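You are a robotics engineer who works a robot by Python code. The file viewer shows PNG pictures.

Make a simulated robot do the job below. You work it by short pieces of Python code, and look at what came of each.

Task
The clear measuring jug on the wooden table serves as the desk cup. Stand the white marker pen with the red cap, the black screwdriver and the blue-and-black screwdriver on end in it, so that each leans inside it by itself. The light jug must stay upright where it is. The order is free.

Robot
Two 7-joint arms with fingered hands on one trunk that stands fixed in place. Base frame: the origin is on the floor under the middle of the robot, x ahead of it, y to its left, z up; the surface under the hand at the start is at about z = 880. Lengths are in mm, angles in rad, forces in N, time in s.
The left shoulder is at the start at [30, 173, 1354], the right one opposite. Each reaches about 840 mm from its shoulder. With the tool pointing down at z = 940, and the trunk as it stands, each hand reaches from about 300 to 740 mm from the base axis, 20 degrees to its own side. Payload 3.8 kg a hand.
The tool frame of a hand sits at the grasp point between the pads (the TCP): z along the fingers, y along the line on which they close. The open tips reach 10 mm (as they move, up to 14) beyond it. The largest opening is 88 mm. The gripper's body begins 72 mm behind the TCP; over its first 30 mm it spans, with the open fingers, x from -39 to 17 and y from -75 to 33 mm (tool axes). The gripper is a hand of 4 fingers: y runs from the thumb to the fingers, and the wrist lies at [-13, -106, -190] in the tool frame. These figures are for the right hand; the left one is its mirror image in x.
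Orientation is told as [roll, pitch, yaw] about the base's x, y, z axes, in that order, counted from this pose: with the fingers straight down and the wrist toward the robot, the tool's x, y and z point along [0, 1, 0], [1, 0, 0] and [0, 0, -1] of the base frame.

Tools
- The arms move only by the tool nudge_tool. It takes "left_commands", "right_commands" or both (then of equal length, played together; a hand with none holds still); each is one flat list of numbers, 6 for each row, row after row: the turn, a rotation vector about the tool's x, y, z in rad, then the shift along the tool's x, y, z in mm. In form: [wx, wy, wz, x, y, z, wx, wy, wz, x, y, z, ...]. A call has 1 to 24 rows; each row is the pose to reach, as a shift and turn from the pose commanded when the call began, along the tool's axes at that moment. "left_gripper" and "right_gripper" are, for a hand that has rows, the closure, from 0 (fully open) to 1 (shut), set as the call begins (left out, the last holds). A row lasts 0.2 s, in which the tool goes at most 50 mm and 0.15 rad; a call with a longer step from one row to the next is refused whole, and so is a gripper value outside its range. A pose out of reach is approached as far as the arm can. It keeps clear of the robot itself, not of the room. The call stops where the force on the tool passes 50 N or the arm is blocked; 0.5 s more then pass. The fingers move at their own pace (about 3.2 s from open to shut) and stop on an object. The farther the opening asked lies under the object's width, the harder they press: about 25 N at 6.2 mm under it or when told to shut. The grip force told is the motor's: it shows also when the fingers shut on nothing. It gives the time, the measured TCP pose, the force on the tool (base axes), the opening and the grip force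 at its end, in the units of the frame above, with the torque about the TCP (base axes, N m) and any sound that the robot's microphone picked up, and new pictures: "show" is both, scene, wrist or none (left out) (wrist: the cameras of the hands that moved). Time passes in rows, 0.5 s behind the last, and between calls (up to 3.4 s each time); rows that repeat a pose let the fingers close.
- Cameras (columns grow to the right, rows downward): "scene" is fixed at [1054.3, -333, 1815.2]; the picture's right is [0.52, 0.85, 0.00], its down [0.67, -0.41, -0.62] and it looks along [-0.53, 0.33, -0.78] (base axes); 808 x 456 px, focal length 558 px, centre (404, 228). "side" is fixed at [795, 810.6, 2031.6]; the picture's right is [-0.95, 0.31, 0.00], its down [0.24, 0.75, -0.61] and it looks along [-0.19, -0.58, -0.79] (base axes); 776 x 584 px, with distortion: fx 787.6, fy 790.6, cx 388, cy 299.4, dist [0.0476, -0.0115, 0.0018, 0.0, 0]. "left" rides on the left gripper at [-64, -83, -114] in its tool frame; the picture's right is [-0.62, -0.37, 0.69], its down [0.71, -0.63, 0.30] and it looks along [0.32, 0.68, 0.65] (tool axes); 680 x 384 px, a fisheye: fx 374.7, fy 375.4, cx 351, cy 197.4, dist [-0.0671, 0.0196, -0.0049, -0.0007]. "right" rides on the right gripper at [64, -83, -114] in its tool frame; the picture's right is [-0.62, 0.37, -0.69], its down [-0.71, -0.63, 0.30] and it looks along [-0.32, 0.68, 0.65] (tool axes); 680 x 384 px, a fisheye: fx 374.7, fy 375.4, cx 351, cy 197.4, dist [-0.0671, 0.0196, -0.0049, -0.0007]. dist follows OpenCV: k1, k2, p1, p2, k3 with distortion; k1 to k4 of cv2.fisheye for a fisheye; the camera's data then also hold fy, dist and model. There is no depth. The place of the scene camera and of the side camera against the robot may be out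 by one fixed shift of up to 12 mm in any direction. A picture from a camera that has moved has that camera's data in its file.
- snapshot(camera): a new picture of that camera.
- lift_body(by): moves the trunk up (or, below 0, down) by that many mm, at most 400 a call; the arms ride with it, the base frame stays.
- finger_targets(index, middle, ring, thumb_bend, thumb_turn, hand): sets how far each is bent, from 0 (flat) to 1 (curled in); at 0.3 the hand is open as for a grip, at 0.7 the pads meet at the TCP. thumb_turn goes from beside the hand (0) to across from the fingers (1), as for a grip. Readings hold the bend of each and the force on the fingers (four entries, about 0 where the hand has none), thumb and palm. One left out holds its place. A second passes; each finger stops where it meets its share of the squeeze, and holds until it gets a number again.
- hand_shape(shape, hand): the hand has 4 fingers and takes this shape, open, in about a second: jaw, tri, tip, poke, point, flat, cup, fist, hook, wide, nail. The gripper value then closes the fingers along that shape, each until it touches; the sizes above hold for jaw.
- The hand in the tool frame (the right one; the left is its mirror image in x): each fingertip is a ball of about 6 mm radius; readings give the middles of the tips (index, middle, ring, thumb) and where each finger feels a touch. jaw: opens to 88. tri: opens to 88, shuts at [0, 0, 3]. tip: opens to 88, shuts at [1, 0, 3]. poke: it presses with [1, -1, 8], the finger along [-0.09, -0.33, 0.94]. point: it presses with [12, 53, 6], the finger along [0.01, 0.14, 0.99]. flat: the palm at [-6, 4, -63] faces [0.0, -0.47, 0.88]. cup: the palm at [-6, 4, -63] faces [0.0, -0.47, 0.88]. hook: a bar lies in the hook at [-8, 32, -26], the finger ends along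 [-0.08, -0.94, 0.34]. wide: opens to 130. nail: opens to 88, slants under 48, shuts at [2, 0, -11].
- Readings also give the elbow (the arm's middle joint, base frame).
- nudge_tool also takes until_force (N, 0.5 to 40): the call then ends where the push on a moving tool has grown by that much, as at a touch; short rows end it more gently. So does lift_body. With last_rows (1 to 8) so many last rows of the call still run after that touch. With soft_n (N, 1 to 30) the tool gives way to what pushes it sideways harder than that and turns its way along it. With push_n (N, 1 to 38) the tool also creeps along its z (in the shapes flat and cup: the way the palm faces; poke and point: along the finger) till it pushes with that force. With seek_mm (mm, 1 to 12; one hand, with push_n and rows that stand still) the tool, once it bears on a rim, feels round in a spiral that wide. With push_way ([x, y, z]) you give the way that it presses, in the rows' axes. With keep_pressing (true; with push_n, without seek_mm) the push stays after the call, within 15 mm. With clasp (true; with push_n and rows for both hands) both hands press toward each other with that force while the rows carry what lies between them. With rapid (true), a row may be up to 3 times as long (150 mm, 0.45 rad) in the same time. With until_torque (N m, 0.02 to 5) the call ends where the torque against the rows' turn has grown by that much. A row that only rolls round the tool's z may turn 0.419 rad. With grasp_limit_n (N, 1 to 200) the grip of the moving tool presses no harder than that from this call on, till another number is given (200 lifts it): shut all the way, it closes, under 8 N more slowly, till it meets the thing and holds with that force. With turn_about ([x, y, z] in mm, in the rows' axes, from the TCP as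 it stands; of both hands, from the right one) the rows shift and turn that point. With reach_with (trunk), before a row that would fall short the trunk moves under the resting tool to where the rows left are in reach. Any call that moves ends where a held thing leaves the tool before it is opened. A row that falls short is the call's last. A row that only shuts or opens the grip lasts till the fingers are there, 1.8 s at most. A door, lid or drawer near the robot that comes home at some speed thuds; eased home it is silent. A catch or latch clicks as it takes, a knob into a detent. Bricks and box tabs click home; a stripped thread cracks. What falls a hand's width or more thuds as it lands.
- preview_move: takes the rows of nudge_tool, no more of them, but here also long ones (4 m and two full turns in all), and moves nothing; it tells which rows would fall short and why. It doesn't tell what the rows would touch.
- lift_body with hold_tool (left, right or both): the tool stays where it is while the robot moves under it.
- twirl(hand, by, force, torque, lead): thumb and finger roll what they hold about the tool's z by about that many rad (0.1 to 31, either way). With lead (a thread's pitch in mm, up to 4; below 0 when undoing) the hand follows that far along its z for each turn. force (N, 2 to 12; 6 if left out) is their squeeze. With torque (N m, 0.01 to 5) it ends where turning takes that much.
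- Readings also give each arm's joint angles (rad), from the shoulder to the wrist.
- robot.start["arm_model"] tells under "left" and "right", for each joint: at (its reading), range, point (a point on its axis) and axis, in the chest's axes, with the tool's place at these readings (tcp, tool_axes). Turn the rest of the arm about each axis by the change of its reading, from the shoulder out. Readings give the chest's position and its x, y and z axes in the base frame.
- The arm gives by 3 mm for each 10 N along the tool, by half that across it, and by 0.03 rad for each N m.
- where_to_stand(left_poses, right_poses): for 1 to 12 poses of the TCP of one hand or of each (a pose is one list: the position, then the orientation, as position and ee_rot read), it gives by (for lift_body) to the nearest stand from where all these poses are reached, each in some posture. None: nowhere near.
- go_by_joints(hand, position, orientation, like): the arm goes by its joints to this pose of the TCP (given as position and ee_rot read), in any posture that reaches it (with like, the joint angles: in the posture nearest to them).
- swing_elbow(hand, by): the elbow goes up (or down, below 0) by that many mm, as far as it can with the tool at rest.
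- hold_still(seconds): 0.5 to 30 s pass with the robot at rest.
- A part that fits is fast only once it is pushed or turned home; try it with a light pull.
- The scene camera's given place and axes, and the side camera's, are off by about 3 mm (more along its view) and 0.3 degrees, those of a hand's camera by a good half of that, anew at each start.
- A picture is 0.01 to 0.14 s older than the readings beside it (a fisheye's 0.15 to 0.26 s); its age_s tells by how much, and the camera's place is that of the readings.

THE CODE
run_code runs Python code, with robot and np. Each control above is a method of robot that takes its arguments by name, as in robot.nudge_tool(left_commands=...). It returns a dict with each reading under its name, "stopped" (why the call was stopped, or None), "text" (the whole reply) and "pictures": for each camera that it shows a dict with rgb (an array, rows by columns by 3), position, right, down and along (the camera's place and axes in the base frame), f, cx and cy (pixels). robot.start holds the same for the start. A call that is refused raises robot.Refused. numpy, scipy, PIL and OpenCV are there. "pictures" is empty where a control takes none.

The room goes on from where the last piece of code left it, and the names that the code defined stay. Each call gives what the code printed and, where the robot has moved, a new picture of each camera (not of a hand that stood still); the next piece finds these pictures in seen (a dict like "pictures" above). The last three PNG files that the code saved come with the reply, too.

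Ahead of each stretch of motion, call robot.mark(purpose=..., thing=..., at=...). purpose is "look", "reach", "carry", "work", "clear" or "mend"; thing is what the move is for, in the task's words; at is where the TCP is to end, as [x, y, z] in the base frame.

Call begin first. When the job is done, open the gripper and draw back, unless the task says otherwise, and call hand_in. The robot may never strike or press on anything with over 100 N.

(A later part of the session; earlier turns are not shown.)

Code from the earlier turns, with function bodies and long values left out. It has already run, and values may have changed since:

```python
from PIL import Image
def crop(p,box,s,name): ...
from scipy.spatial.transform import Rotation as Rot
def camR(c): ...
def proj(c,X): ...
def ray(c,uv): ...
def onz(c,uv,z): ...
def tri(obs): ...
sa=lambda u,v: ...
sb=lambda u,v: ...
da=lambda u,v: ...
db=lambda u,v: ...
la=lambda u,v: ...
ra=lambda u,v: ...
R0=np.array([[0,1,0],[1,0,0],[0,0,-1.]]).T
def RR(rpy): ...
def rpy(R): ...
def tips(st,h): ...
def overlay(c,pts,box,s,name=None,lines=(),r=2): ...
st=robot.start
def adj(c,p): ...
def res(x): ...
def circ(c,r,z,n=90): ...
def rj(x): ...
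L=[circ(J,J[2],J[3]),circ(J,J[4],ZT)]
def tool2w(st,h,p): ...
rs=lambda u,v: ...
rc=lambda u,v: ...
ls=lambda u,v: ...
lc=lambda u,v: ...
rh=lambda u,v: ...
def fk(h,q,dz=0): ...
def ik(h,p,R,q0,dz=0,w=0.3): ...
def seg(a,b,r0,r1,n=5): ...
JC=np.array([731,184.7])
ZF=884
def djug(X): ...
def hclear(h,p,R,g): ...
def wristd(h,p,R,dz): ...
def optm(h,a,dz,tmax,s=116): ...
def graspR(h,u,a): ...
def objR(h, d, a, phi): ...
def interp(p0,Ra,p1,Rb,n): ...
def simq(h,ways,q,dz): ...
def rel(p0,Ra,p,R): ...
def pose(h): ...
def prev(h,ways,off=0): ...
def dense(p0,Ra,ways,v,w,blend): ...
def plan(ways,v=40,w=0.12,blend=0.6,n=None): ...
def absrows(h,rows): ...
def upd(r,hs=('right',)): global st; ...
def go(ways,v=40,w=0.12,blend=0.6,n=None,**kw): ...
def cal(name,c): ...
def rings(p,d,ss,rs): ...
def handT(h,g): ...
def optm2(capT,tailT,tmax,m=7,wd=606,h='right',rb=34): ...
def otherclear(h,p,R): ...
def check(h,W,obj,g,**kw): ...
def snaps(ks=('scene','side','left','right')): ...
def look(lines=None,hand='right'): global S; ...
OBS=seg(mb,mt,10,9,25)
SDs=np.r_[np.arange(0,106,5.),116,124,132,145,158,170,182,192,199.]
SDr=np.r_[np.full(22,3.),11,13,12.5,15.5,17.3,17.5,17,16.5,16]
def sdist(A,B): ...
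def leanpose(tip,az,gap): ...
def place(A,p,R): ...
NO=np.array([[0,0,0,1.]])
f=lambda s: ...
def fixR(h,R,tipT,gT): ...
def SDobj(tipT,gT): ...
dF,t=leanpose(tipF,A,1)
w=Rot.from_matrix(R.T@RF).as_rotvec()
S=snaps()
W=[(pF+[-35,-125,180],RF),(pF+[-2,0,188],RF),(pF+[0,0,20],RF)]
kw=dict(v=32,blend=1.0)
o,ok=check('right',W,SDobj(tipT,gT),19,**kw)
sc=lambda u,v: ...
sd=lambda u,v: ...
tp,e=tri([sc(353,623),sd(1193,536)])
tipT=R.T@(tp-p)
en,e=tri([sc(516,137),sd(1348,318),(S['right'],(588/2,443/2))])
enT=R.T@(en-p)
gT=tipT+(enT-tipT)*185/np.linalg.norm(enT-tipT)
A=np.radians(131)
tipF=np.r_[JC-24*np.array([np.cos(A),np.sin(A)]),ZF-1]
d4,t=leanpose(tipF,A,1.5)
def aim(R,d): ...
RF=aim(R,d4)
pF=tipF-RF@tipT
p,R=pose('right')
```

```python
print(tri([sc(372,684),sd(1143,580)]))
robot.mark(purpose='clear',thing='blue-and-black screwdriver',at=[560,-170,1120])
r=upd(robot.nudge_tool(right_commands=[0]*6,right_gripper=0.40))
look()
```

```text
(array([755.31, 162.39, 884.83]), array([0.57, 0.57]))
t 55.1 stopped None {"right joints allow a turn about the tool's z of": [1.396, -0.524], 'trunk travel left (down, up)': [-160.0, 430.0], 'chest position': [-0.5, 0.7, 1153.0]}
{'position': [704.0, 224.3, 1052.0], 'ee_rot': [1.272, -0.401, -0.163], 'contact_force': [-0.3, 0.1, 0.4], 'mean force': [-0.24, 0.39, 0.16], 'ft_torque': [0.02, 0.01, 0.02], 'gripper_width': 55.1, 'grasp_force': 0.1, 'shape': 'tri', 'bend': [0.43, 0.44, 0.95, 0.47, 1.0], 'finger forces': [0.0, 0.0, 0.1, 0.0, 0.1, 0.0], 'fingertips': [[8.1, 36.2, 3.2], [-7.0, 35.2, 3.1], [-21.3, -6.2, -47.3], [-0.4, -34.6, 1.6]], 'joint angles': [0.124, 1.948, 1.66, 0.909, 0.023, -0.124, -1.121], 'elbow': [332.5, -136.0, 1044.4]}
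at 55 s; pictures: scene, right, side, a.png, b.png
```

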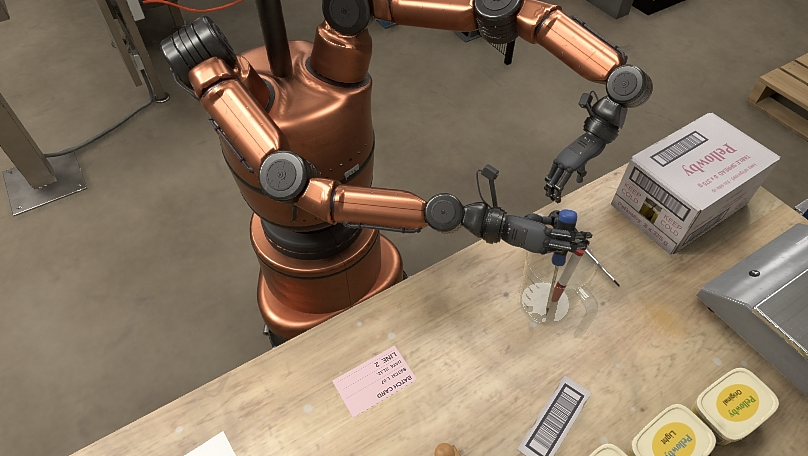

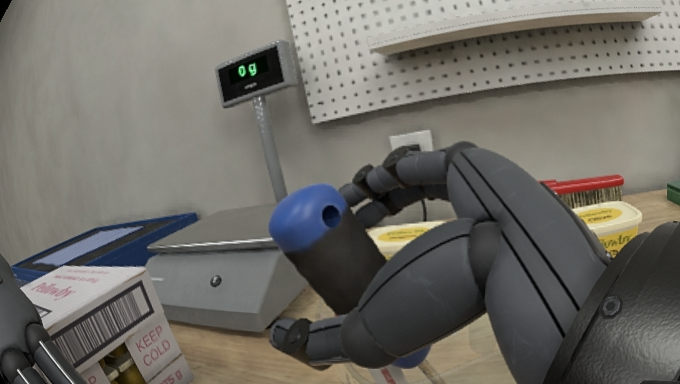

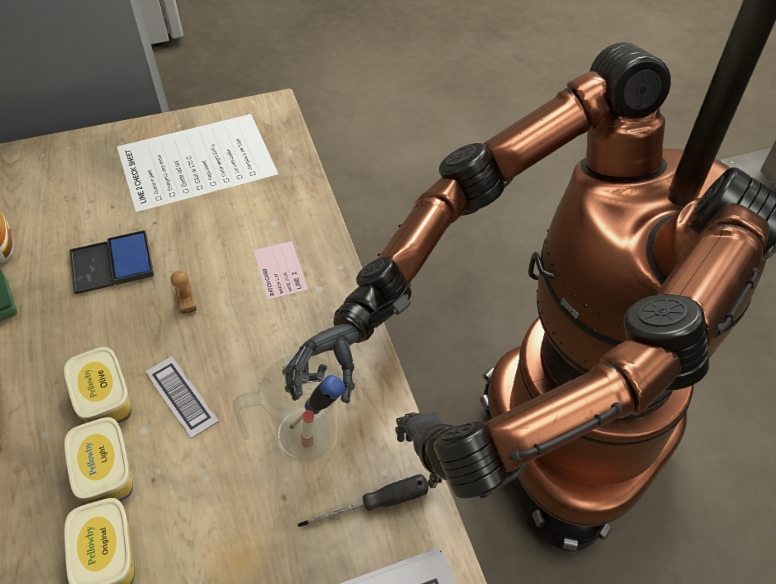

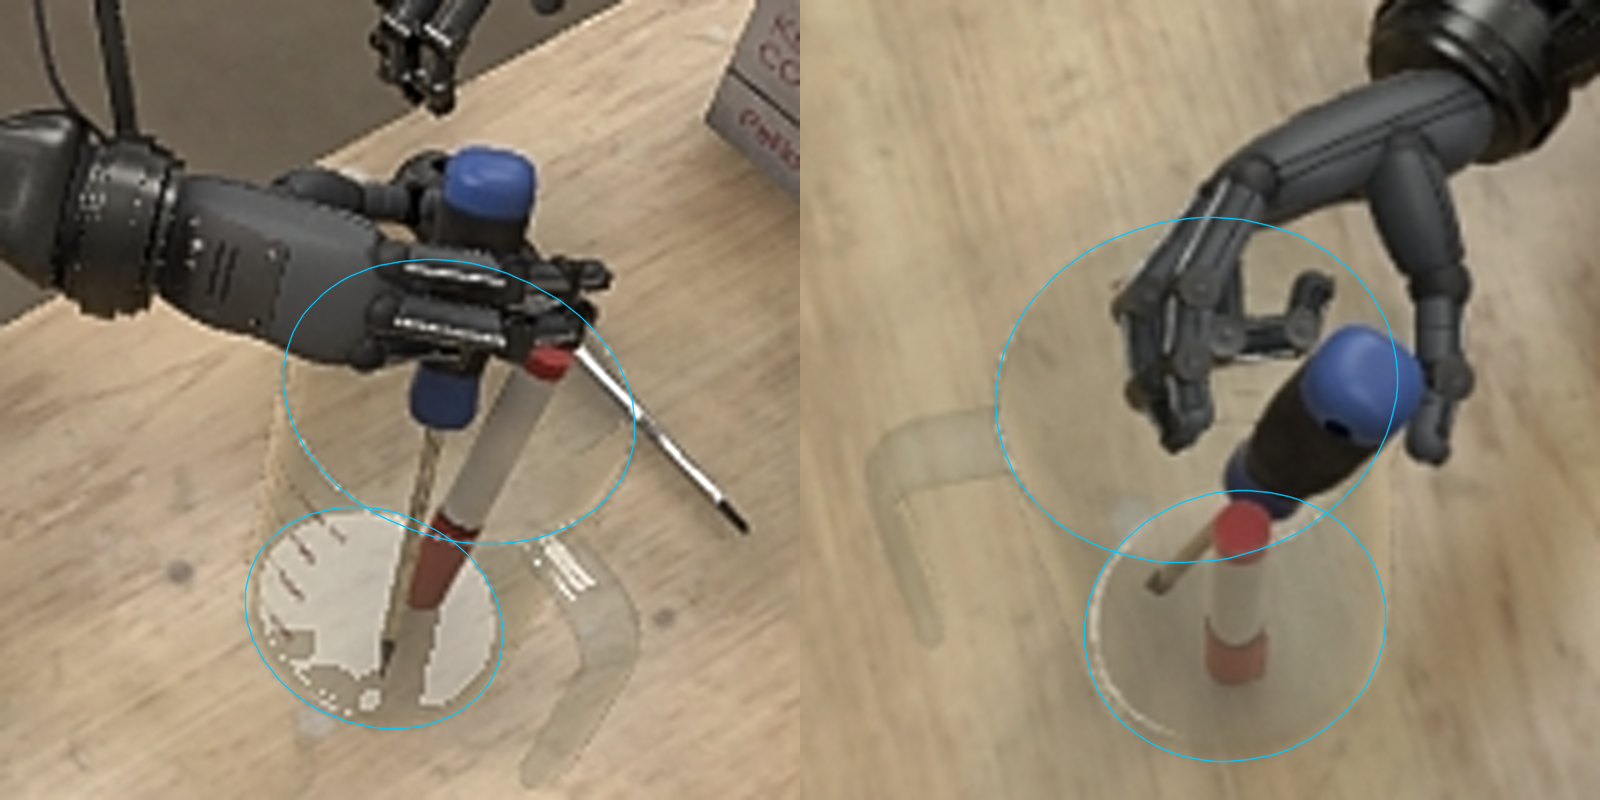

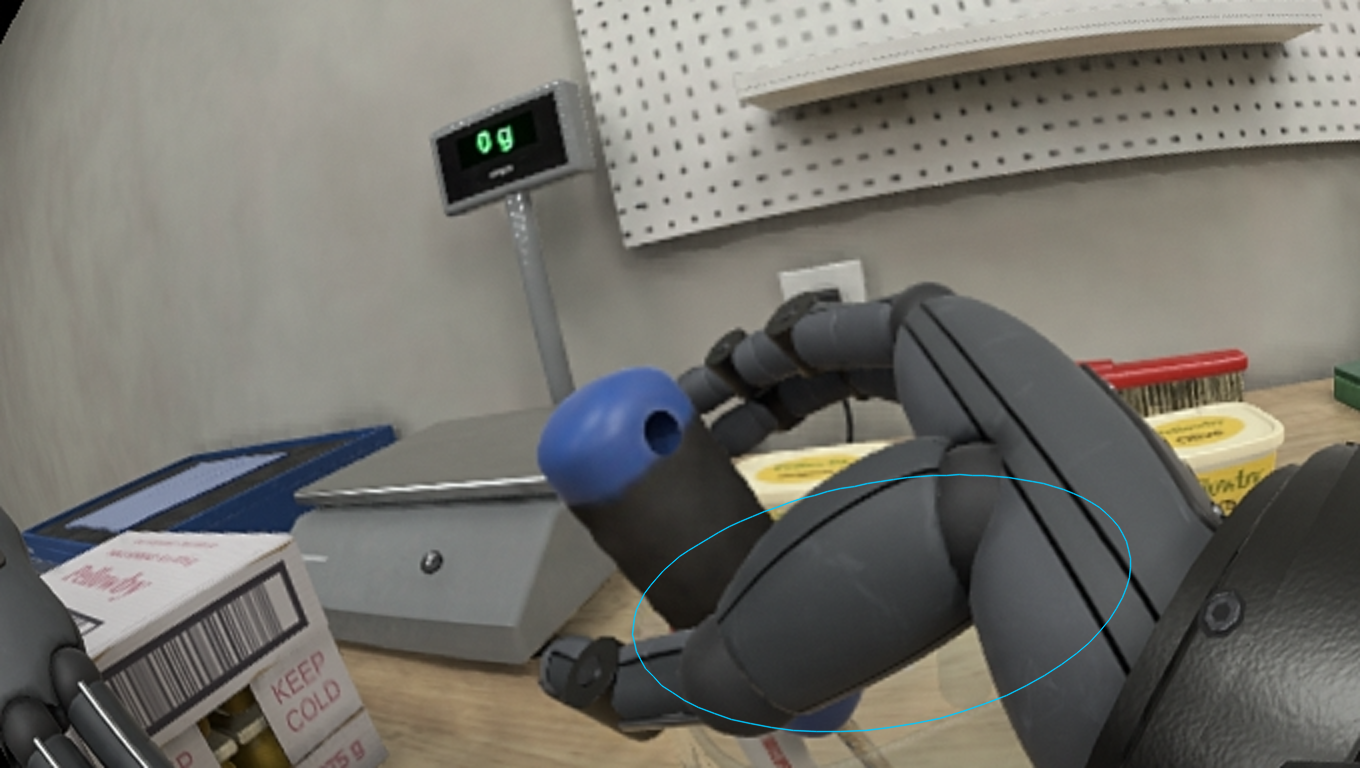

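```python
p,R=pose('right')
bt,e=tri([sc(382,677),sd(1150,592)]); print(bt,e)
be,e=tri([sc(492,170),sd(1368,372),(S['right'],(590/2,420/2))]); print(be,e,R.T@(be-p))
BL=np.r_[SDobj(bt,be)]; OB2=np.r_[OBS,BL]
pr=np.array([560,-170,1120.]); Rr=R@Rot.from_rotvec(0.35*Rot.from_matrix(R.T@R0).as_rotvec()).as_matrix()
W=[(p+R@[3,-5,-14],R),(p+R@[12,-8,-55],R),(pr,Rr)]
kw=dict(v=32,blend=0.5)
o,ok=check('right',W,NO,35,**kw)
cl=[sdist(place(handT('right',35),a,b),OB2) for a,b in [(p,R)]+absrows('right',plan({'right':W},**kw)['right'])]; print(np.array(cl),o[:,0])
assert ok and min(cl[1:])>2 and o[:,0].min()>6
r=go({'right':W},**kw)
ktip=np.array([780.7,329.3,884.5]); kdir=np.array([-205,2.6,13.]); kdir/=np.linalg.norm(kdir)
pk=ktip+kdir*181; pk[2]=895; Rk=graspR('left',-kdir,np.radians(-2)); print(pk)
robot.mark(purpose='reach',thing='black screwdriver',at=[float(x) for x in pk])
upd(robot.hand_shape(shape='tri',hand='left'),['left'])
prev('left',[(pk,Rk)])
def boxclear(A):
    lo=np.array([608,472,880]);hi=np.array([782,725,1018]); return (np.linalg.norm(np.maximum(0,np.maximum(lo-A[:,:3],A[:,:3]-hi)),axis=1)-A[:,3]).min()
print('box',boxclear(place(handT('left',40),pk,Rk)),wristd('left',pk,Rk,-200))
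look(L+rings(ktip,kdir,SDs[::2],SDr[::2]),'left')
```

```text
[754.56 167.49 884.81] [0.14 0.14]
[ 687.83  224.9  1078.95] [1.57 2.72 2.51] [ 29.1   -4.25 -11.09]
rows 16 hand-jug, obj-jug, obj-table, other hand [ 13.39  28.9  174.15  76.39] wrist 580.0 step 31.0 0.038
every row is in reach
[  0.92   8.1   14.82  31.8   56.79  84.39 112.96 142.12 171.61 201.18 230.91 260.75 290.7  320.66 350.65 370.68 380.7 ] [ 13.39  15.4   27.47  45.17  55.91  74.36  98.56 125.43 153.67 182.01 210.36 239.18 268.32 297.69 317.38 327.25]
t 58.8 stopped None {"right joints allow a turn about the tool's z of": [0.349, -2.618], 'trunk travel left (down, up)': [-160.0, 430.0], 'chest position': [0.2, -0.1, 1152.0]}
{'position': [561.1, -172.2, 1120.2], 'ee_rot': [0.805, -0.287, -0.038], 'contact_force': [0.2, 0.1, 0.0], 'ft_torque': [0.04, -0.01, -0.02], 'gripper_width': 52.8, 'grasp_force': 0.1, 'shape': 'tri', 'bend': [0.46, 0.46, 0.95, 0.47, 1.0], 'finger forces': [0.0, 0.0, 0.0, 0.0, 0.1, 0.1], 'fingertips': [[6.9, 30.8, 3.8], [-7.5, 32.3, 3.0], [-21.3, -6.2, -47.3], [-0.4, -34.6, 1.6]], 'joint angles': [1.094, 0.721, 1.115, 1.908, 0.733, 0.094, -1.058], 'elbow': [160.1, -428.0, 1307.9]}
[600.08 331.59 895.  ]
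t 59.7 stopped None {'trunk travel left (down, up)': [-160.0, 430.0], 'chest position': [0.3, 0.1, 1152.0]}
{'position': [586.9, 332.0, 990.7], 'ee_rot': [0.142, 0.001, -1.583], 'contact_force': [0.5, 0.5, 0.1], 'ft_torque': [-0.01, -0.01, 0.02], 'gripper_width': 83.6, 'grasp_force': 0.0, 'shape': 'tri', 'bend': [0.3, 0.3, 0.93, 0.33, 0.97], 'finger forces': [0.0, 0.0, 0.0, 0.0, 0.0, 0.1], 'fingertips': [[-7.1, 48.3, 2.5], [7.3, 49.5, 3.7], [20.9, -5.5, -43.9], [0.1, -50.5, 1.1]], 'joint angles': [0.677, 1.147, 0.874, 0.707, -0.461, 1.45, -1.834], 'elbow': [284.4, 370.6, 1201.3]}
left hand would fall short: row 1 (row 1: the arm is stretched; short by 53.0 mm and 0.087 rad; no clear posture reaches the last pose from here; it does with the tool turned by [0.367, -0.367, -0.017] rad about the base axes; with reach_with the robot looks for a place from which the rows are in reach)
left fingertips at the last pose, as now bent (base frame): [[592.0, 283.0, 894.0], [606.0, 283.0, 892.0], [623.0, 338.0, 939.0], [601.0, 382.0, 895.0]]
box 18.49693593153365 650.8235022821277
at 60 s; pictures: scene, right, left, side, a.png, b.png
```

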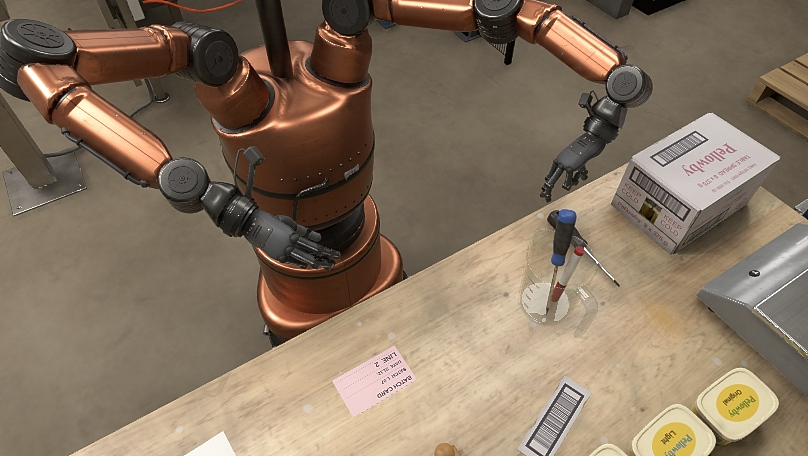

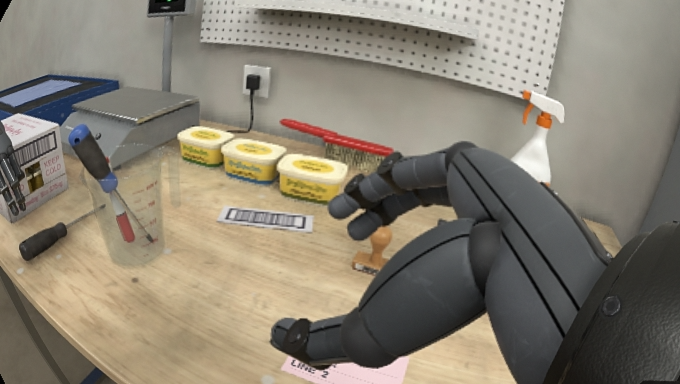

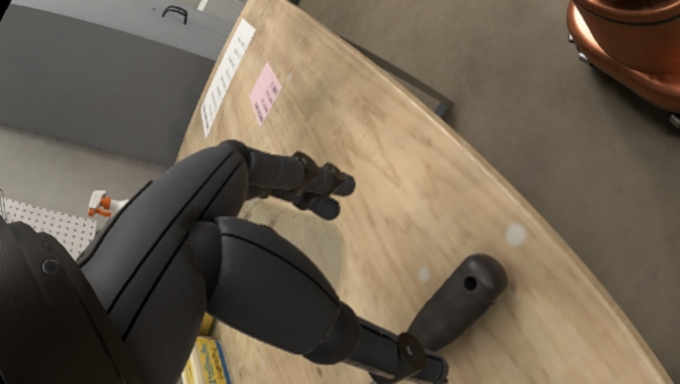

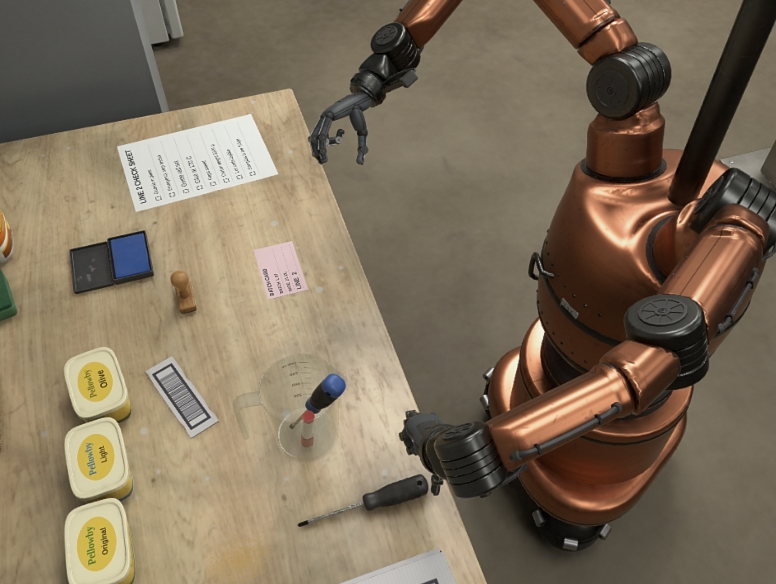

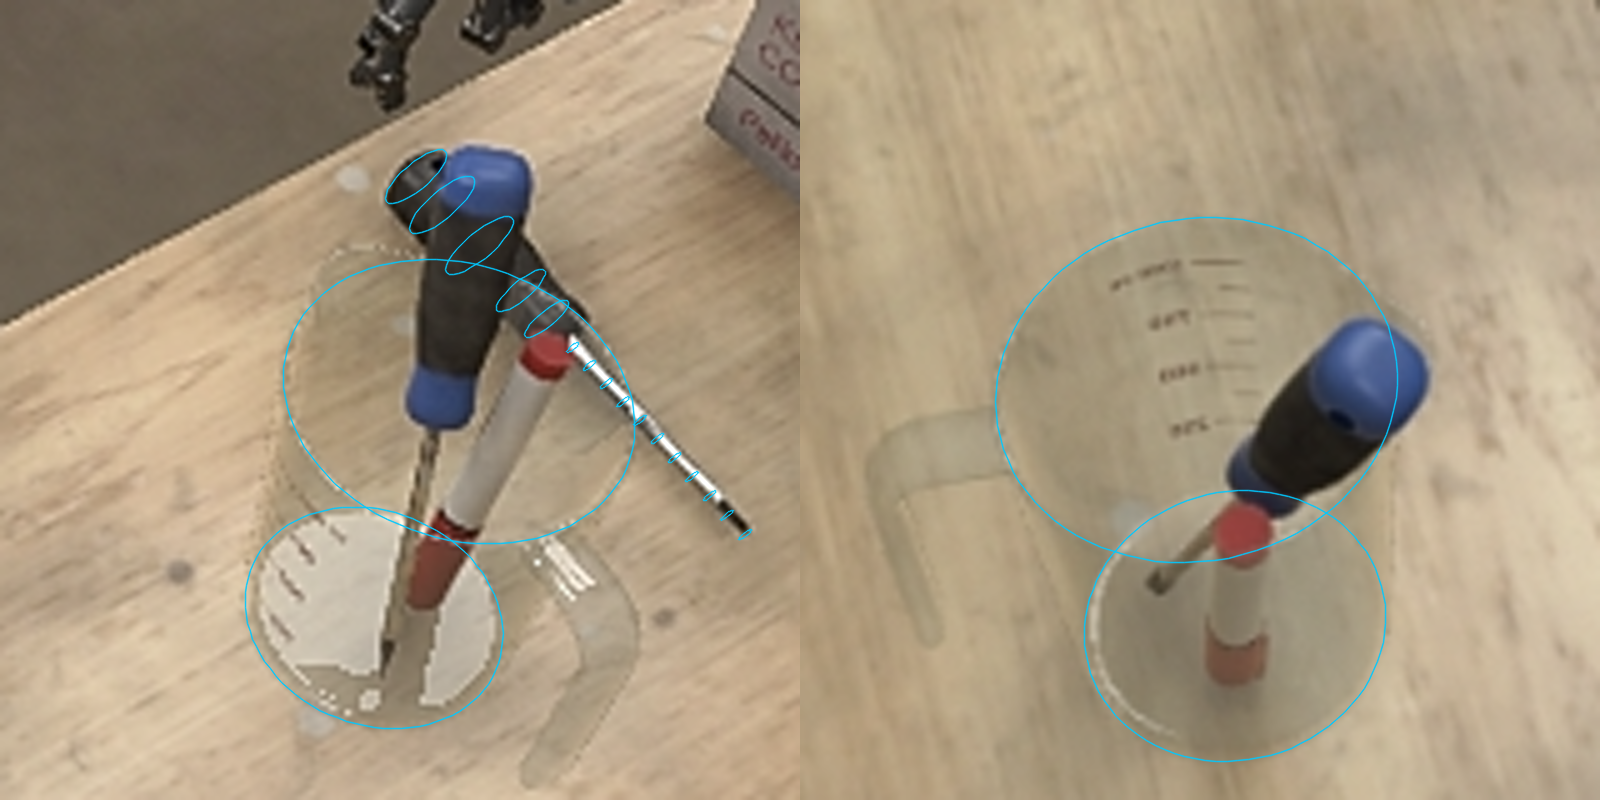

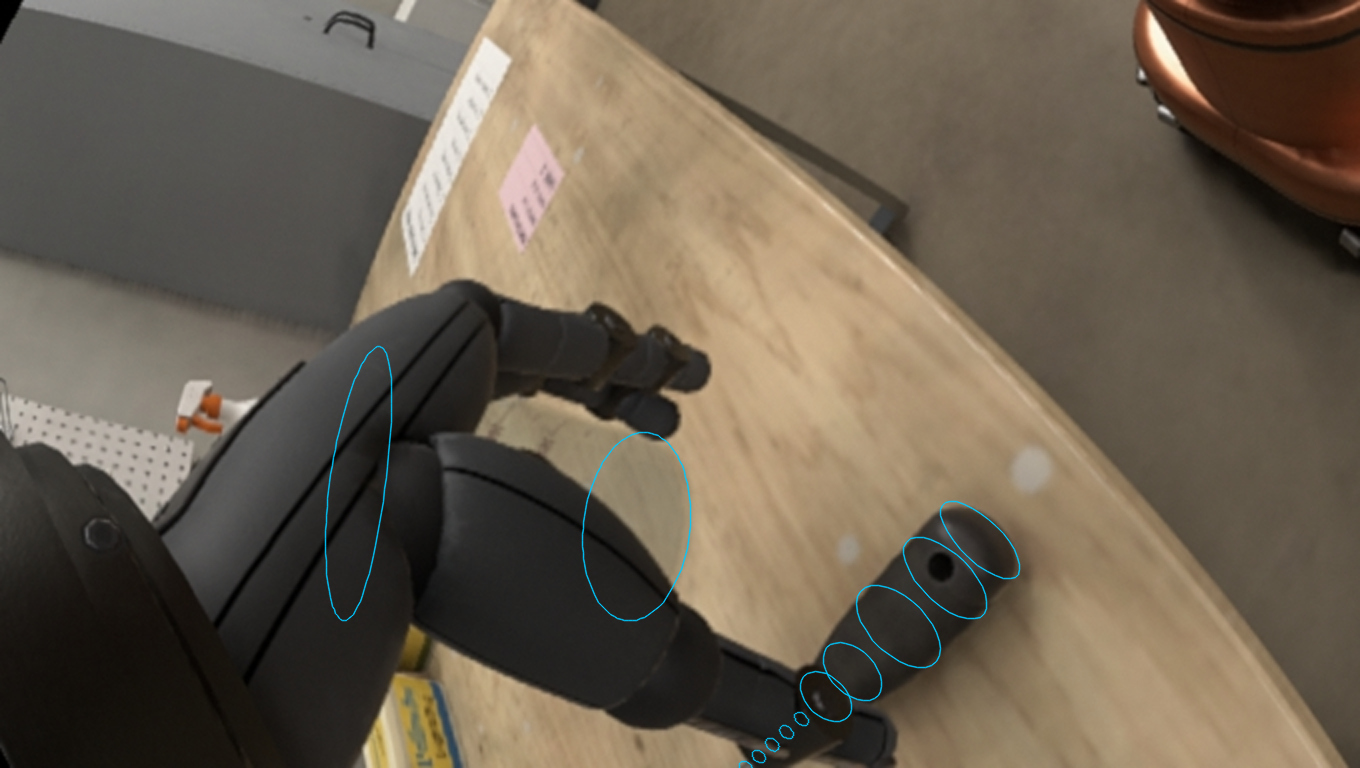

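```python
be,e=tri([sc(487,168),sd(1374,367)]); print(be,e); BL=SDobj(bt,be); OB2=np.r_[OBS,BL]
pk=ktip+kdir*181; pk[2]=895.5
def gk(a,ro,yw): return Rot.from_rotvec([0,0,np.radians(yw)]).as_matrix()@Rot.from_rotvec([np.radians(ro),0,0]).as_matrix()@graspR('left',-kdir,np.radians(a))
for a,ro,yw in[(4,9,4),(6,9,4),(8,9,3),(10,8,0)]:
    Rk=gk(a,ro,yw); print(a,ro,yw,round(wristd('left',pk,Rk,-200)),round(boxclear(place(handT('left',40),pk,Rk))),(pk+np.array([[-7,32,3.5],[7,32,3.5],[0,-32,2]])@Rk.T)[:,2]); prev('left',[(pk,Rk)])
h='left'
for az in(-55,-70,-85,-100,-115):
  for a in(8,16):
    tip=np.array([724,183,ZF]); d,t=leanpose(tip,np.radians(az),1); p=tip-d*180; out=[]
    for phi in np.radians(np.arange(20,140,5)):
        R=objR(h,d,np.radians(a),phi)
        if wristd(h,p,R,-200)<595:
            c1=hclear(h,p,R,35).min(); c2=sdist(place(handT(h,35),p,R),OB2); out.append((round(min(c1,c2)),round(c1),round(c2),round(np.degrees(phi)),round(wristd(h,p,R,-200))))
    print(az,a,'lean',round(np.degrees(t)),'to others',round(sdist(np.c_[tip-SDs[:,None]*d,SDr],OB2),1),sorted(out)[-3:])
```

```text
[ 684.72  224.8  1075.71] [0.43 0.43]
4 9 4 614 49 [886.58 887.51 898.53]
every row is in reach
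left fingertips at the last pose, as now bent (base frame): [[596.0, 284.0, 886.0], [610.0, 285.0, 885.0], [618.0, 332.0, 942.0], [597.0, 382.0, 903.0]]
6 9 4 608 50 [886.35 887.76 898.54]
every row is in reach
left fingertips at the last pose, as now bent (base frame): [[596.0, 284.0, 886.0], [610.0, 285.0, 885.0], [617.0, 332.0, 943.0], [597.0, 382.0, 903.0]]
8 9 3 603 51 [886.12 888.02 898.55]
every row is in reach
left fingertips at the last pose, as now bent (base frame): [[595.0, 284.0, 886.0], [609.0, 285.0, 886.0], [615.0, 331.0, 943.0], [598.0, 382.0, 903.0]]
10 8 0 602 47 [886.44 888.82 898.  ]
every row is in reach
left fingertips at the last pose, as now bent (base frame): [[593.0, 284.0, 886.0], [607.0, 284.0, 887.0], [613.0, 331.0, 944.0], [601.0, 382.0, 902.0]]
-55 8 lean 16 to others 5.0 [(12, 12, 16, 90, 561), (13, 17, 13, 80, 537), (14, 14, 15, 85, 548)]
-55 16 lean 16 to others 5.0 [(16, 16, 19, 90, 567), (18, 18, 19, 85, 554), (18, 20, 18, 80, 543)]
-70 8 lean 15 to others 7.8 [(9, 9, 12, 85, 536), (10, 13, 10, 75, 515), (11, 11, 12, 80, 525)]
-70 16 lean 15 to others 7.8 [(14, 14, 16, 85, 540), (15, 15, 16, 80, 529), (15, 17, 15, 75, 520)]
-85 8 lean 15 to others 9.1 [(6, 9, 6, 70, 496), (7, 7, 8, 80, 513), (7, 8, 7, 75, 504)]
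-85 16 lean 15 to others 9.1 [(11, 11, 14, 90, 539), (11, 12, 11, 80, 515), (11, 13, 11, 75, 505)]
-100 8 lean 14 to others 9.1 [(3, 5, 3, 80, 503), (4, 4, 9, 90, 527), (5, 5, 6, 85, 514)]
-100 16 lean 14 to others 9.1 [(8, 8, 15, 95, 540), (8, 10, 8, 85, 513), (9, 9, 11, 90, 526)]
-115 8 lean 13 to others 9.1 [(2, 2, 13, 105, 563), (3, 3, 4, 85, 505), (3, 3, 14, 110, 580)]
-115 16 lean 13 to others 9.1 [(8, 8, 14, 105, 560), (8, 8, 14, 110, 577), (9, 9, 15, 115, 595)]
at 60 s; pictures: scene, side
```

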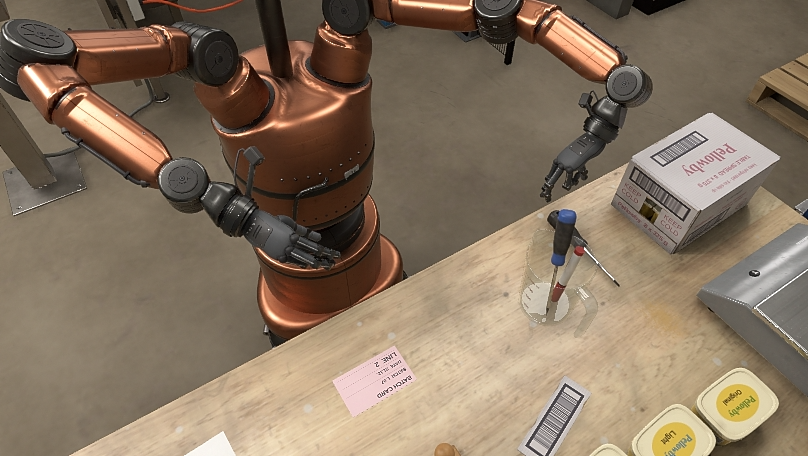

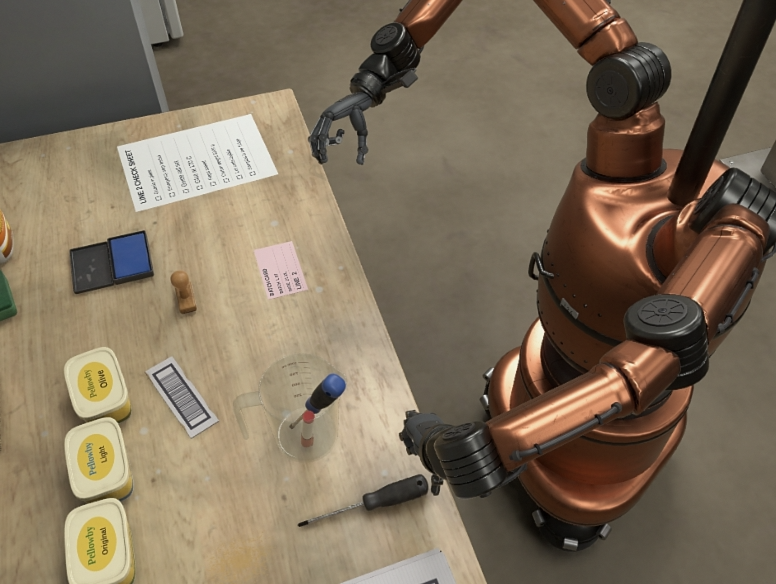

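```python
Rk=gk(6,8,4)
r=go({'left':[(pk+[0,0,30],Rk)]},v=18,left_gripper=0.38)
print(tips(st,'left'))
r=go({'left':[(pk,Rk)]},v=10,until_force=3)
print(tips(st,'left'))
look(L+rings(ktip,kdir,SDs[::2],SDr[::2]),'left')
```

```text
t 61.4 stopped None {"left joints allow a turn about the tool's z of": [0.175, -3.84], 'trunk travel left (down, up)': [-160.0, 430.0], 'chest position': [0.2, 0.2, 1152.0]}
{'position': [600.7, 333.0, 925.9], 'ee_rot': [0.098, 0.135, -1.513], 'contact_force': [-0.2, -1.2, 0.4], 'ft_torque': [0.01, 0.0, 0.01], 'gripper_width': 55.1, 'grasp_force': 0.0, 'shape': 'tri', 'bend': [0.45, 0.45, 0.95, 0.44, 0.99], 'finger forces': [0.0, 0.0, 0.1, 0.0, 0.1, 0.1], 'fingertips': [[-6.9, 32.8, 2.7], [6.6, 33.3, 3.6], [21.2, -5.6, -45.7], [0.1, -33.3, 4.1]], 'joint angles': [0.616, 1.232, 0.764, 0.679, -0.548, 1.323, -1.768], 'elbow': [300.2, 353.3, 1177.4]}
[[595.96 300.62 918.15]
 [609.49 300.85 918.51]
 [617.35 333.11 973.78]
 [599.26 366.52 926.35]]
t 63.2 stopped None {"left joints allow a turn about the tool's z of": [0.175, -3.84], 'trunk travel left (down, up)': [-160.0, 430.0], 'chest position': [0.3, 0.1, 1152.0]}
{'position': [601.1, 331.2, 896.0], 'ee_rot': [0.102, 0.142, -1.511], 'contact_force': [0.0, 0.4, 0.0], 'ft_torque': [-0.01, -0.01, 0.0], 'gripper_width': 55.1, 'grasp_force': 0.0, 'shape': 'tri', 'bend': [0.45, 0.45, 0.95, 0.44, 0.99], 'finger forces': [0.4, 0.0, 0.0, 0.0, 0.0, 0.0], 'fingertips': [[-6.9, 32.8, 2.7], [6.6, 33.3, 3.6], [21.2, -5.6, -45.7], [0.1, -33.3, 4.1]], 'touch': [[-10.5, 36.2, 9.6], None, None, None], 'joint angles': [0.623, 1.278, 0.749, 0.681, -0.557, 1.271, -1.787], 'elbow': [301.4, 353.2, 1162.0]}
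[[596.43 298.87 888.  ]
 [609.97 299.12 888.41]
 [617.58 330.99 943.93]
 [599.61 364.71 896.69]]
at 63 s; pictures: scene, left, side, a.png, b.png
```

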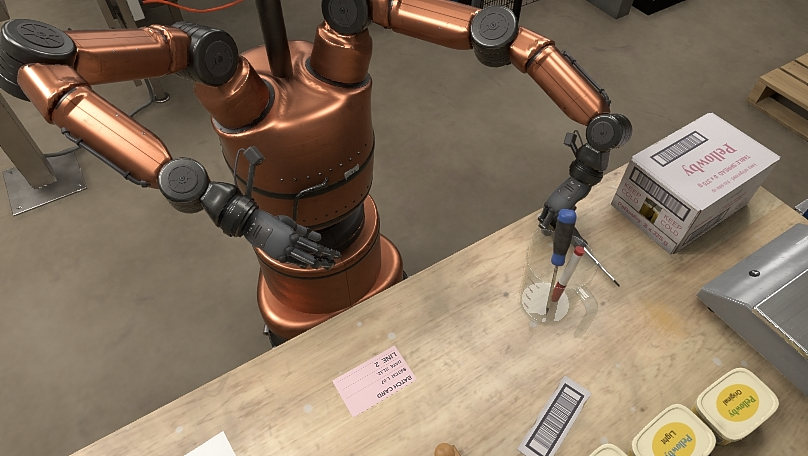

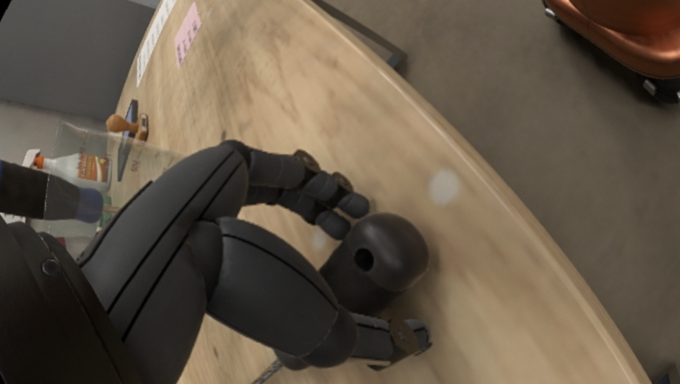

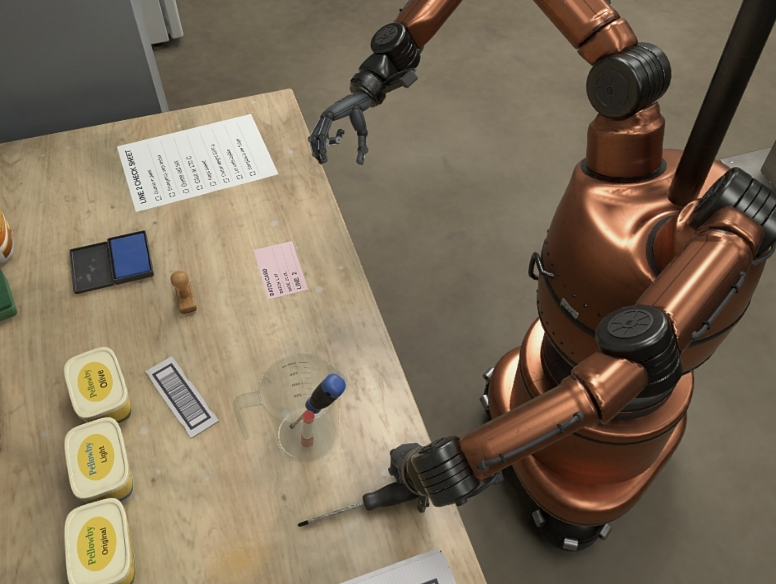

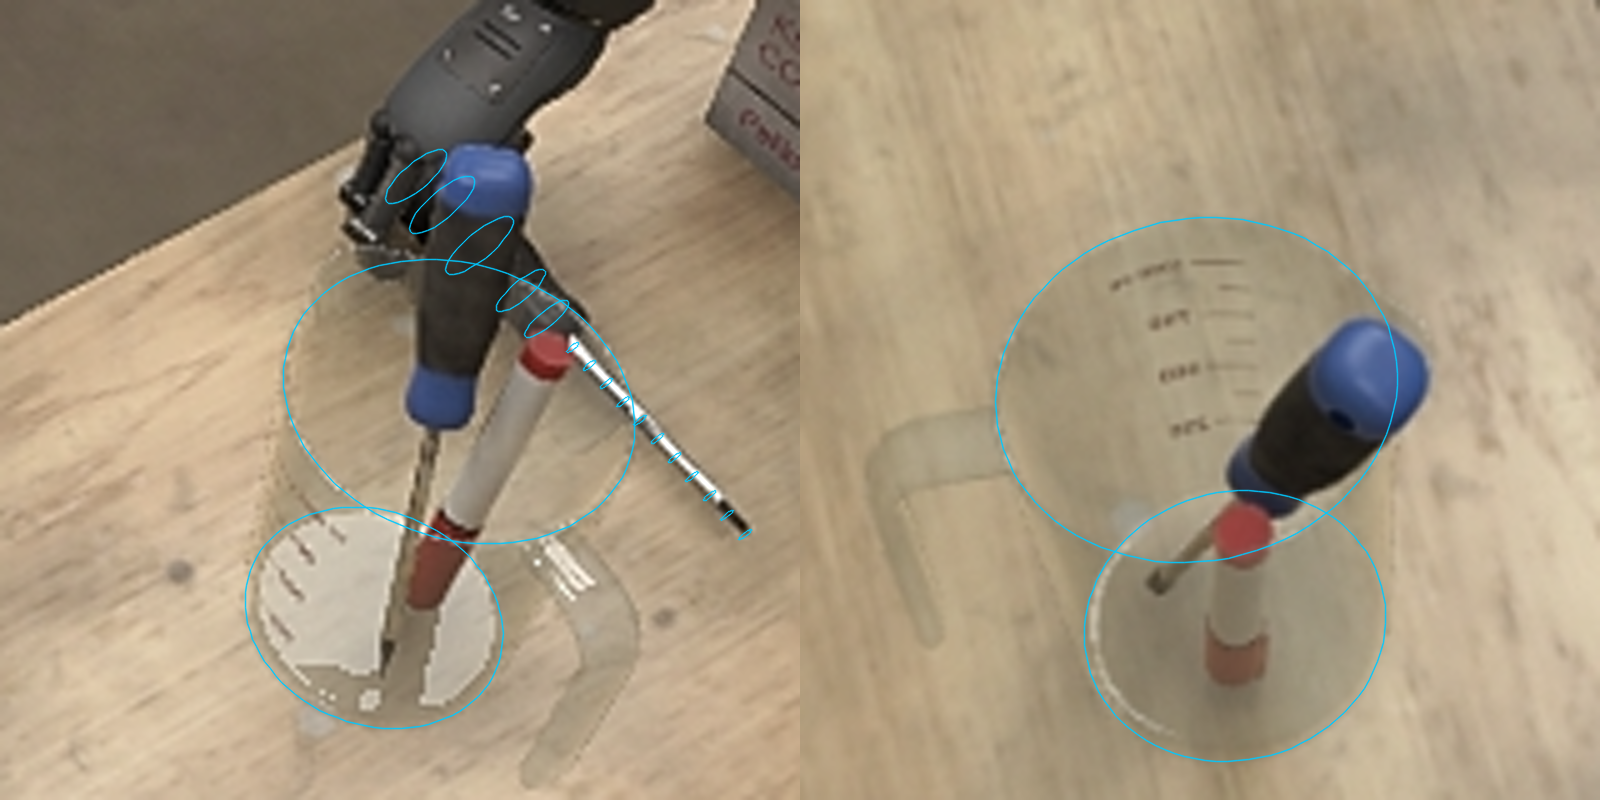

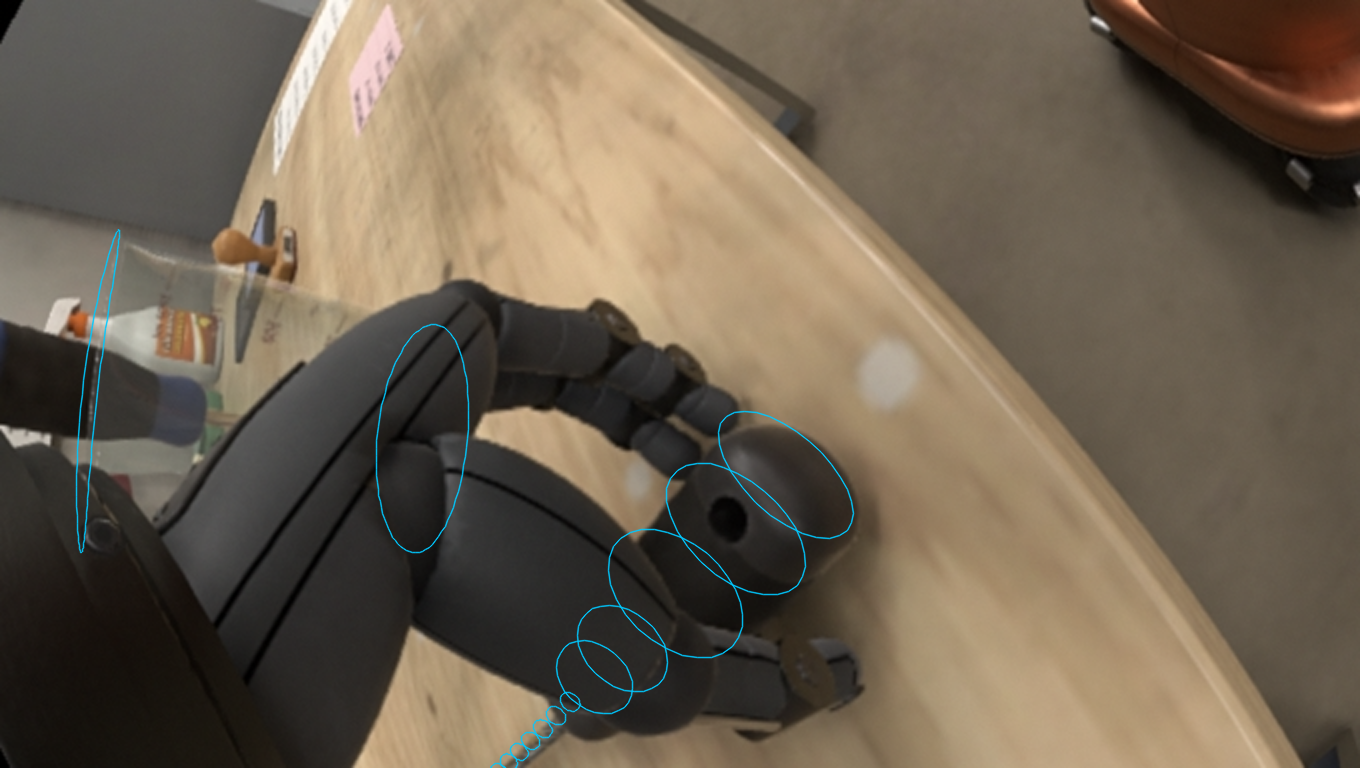

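```python
p,R=pose('left')
rows=sum([rel(p,R,p+[0,0,-z],R) for z in(0.3,0.7,1.2,1.6,1.6,1.6,1.6,1.6)],[])
r=upd(robot.nudge_tool(left_commands=rows,left_gripper=1.0,grasp_limit_n=25),['left'])
print(tips(st,'left'))
S=snaps(); crop(S['left'],(220,170,460,384),4,'b.png')
a=overlay(S['scene'],[],(560,220,640,300),8); b=overlay(S['side'],[],(285,475,365,555),8)
Image.fromarray(np.concatenate([a,b],1)).save('a.png')
```

```text
t 66.6 stopped None {"left joints allow a turn about the tool's z of": [0.175, -3.84], 'trunk travel left (down, up)': [-160.0, 430.0], 'chest position': [0.3, 0.1, 1152.0]}
{'position': [601.0, 330.1, 893.7], 'ee_rot': [0.104, 0.142, -1.511], 'contact_force': [0.8, 0.0, -0.1], 'mean force': [0.1, 0.13, -0.05], 'ft_torque': [-0.01, 0.0, 0.01], 'gripper_width': 19.6, 'grasp_force': 17.1, 'shape': 'tri', 'bend': [0.63, 0.61, 1.0, 0.57, 1.0], 'finger forces': [8.2, 8.1, 0.1, 0.1, 19.2, 0.0], 'fingertips': [[-6.9, 13.6, 3.9], [6.2, 16.1, 2.7], [21.7, -3.6, -55.2], [-0.1, -18.8, 1.8]], 'touch': [[-7.0, 9.9, 2.8], [7.4, 12.7, 1.7], None, [-1.2, -16.9, 1.5]], 'joint angles': [0.627, 1.279, 0.747, 0.682, -0.557, 1.269, -1.791], 'elbow': [298.1, 352.2, 1161.1]}
[[595.32 316.92 887.23]
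 [608.37 314.86 889.4 ]
 [617.09 326.53 950.79]
 [599.96 348.94 894.58]]
at 67 s; pictures: scene, left, side, b.png, a.png
```

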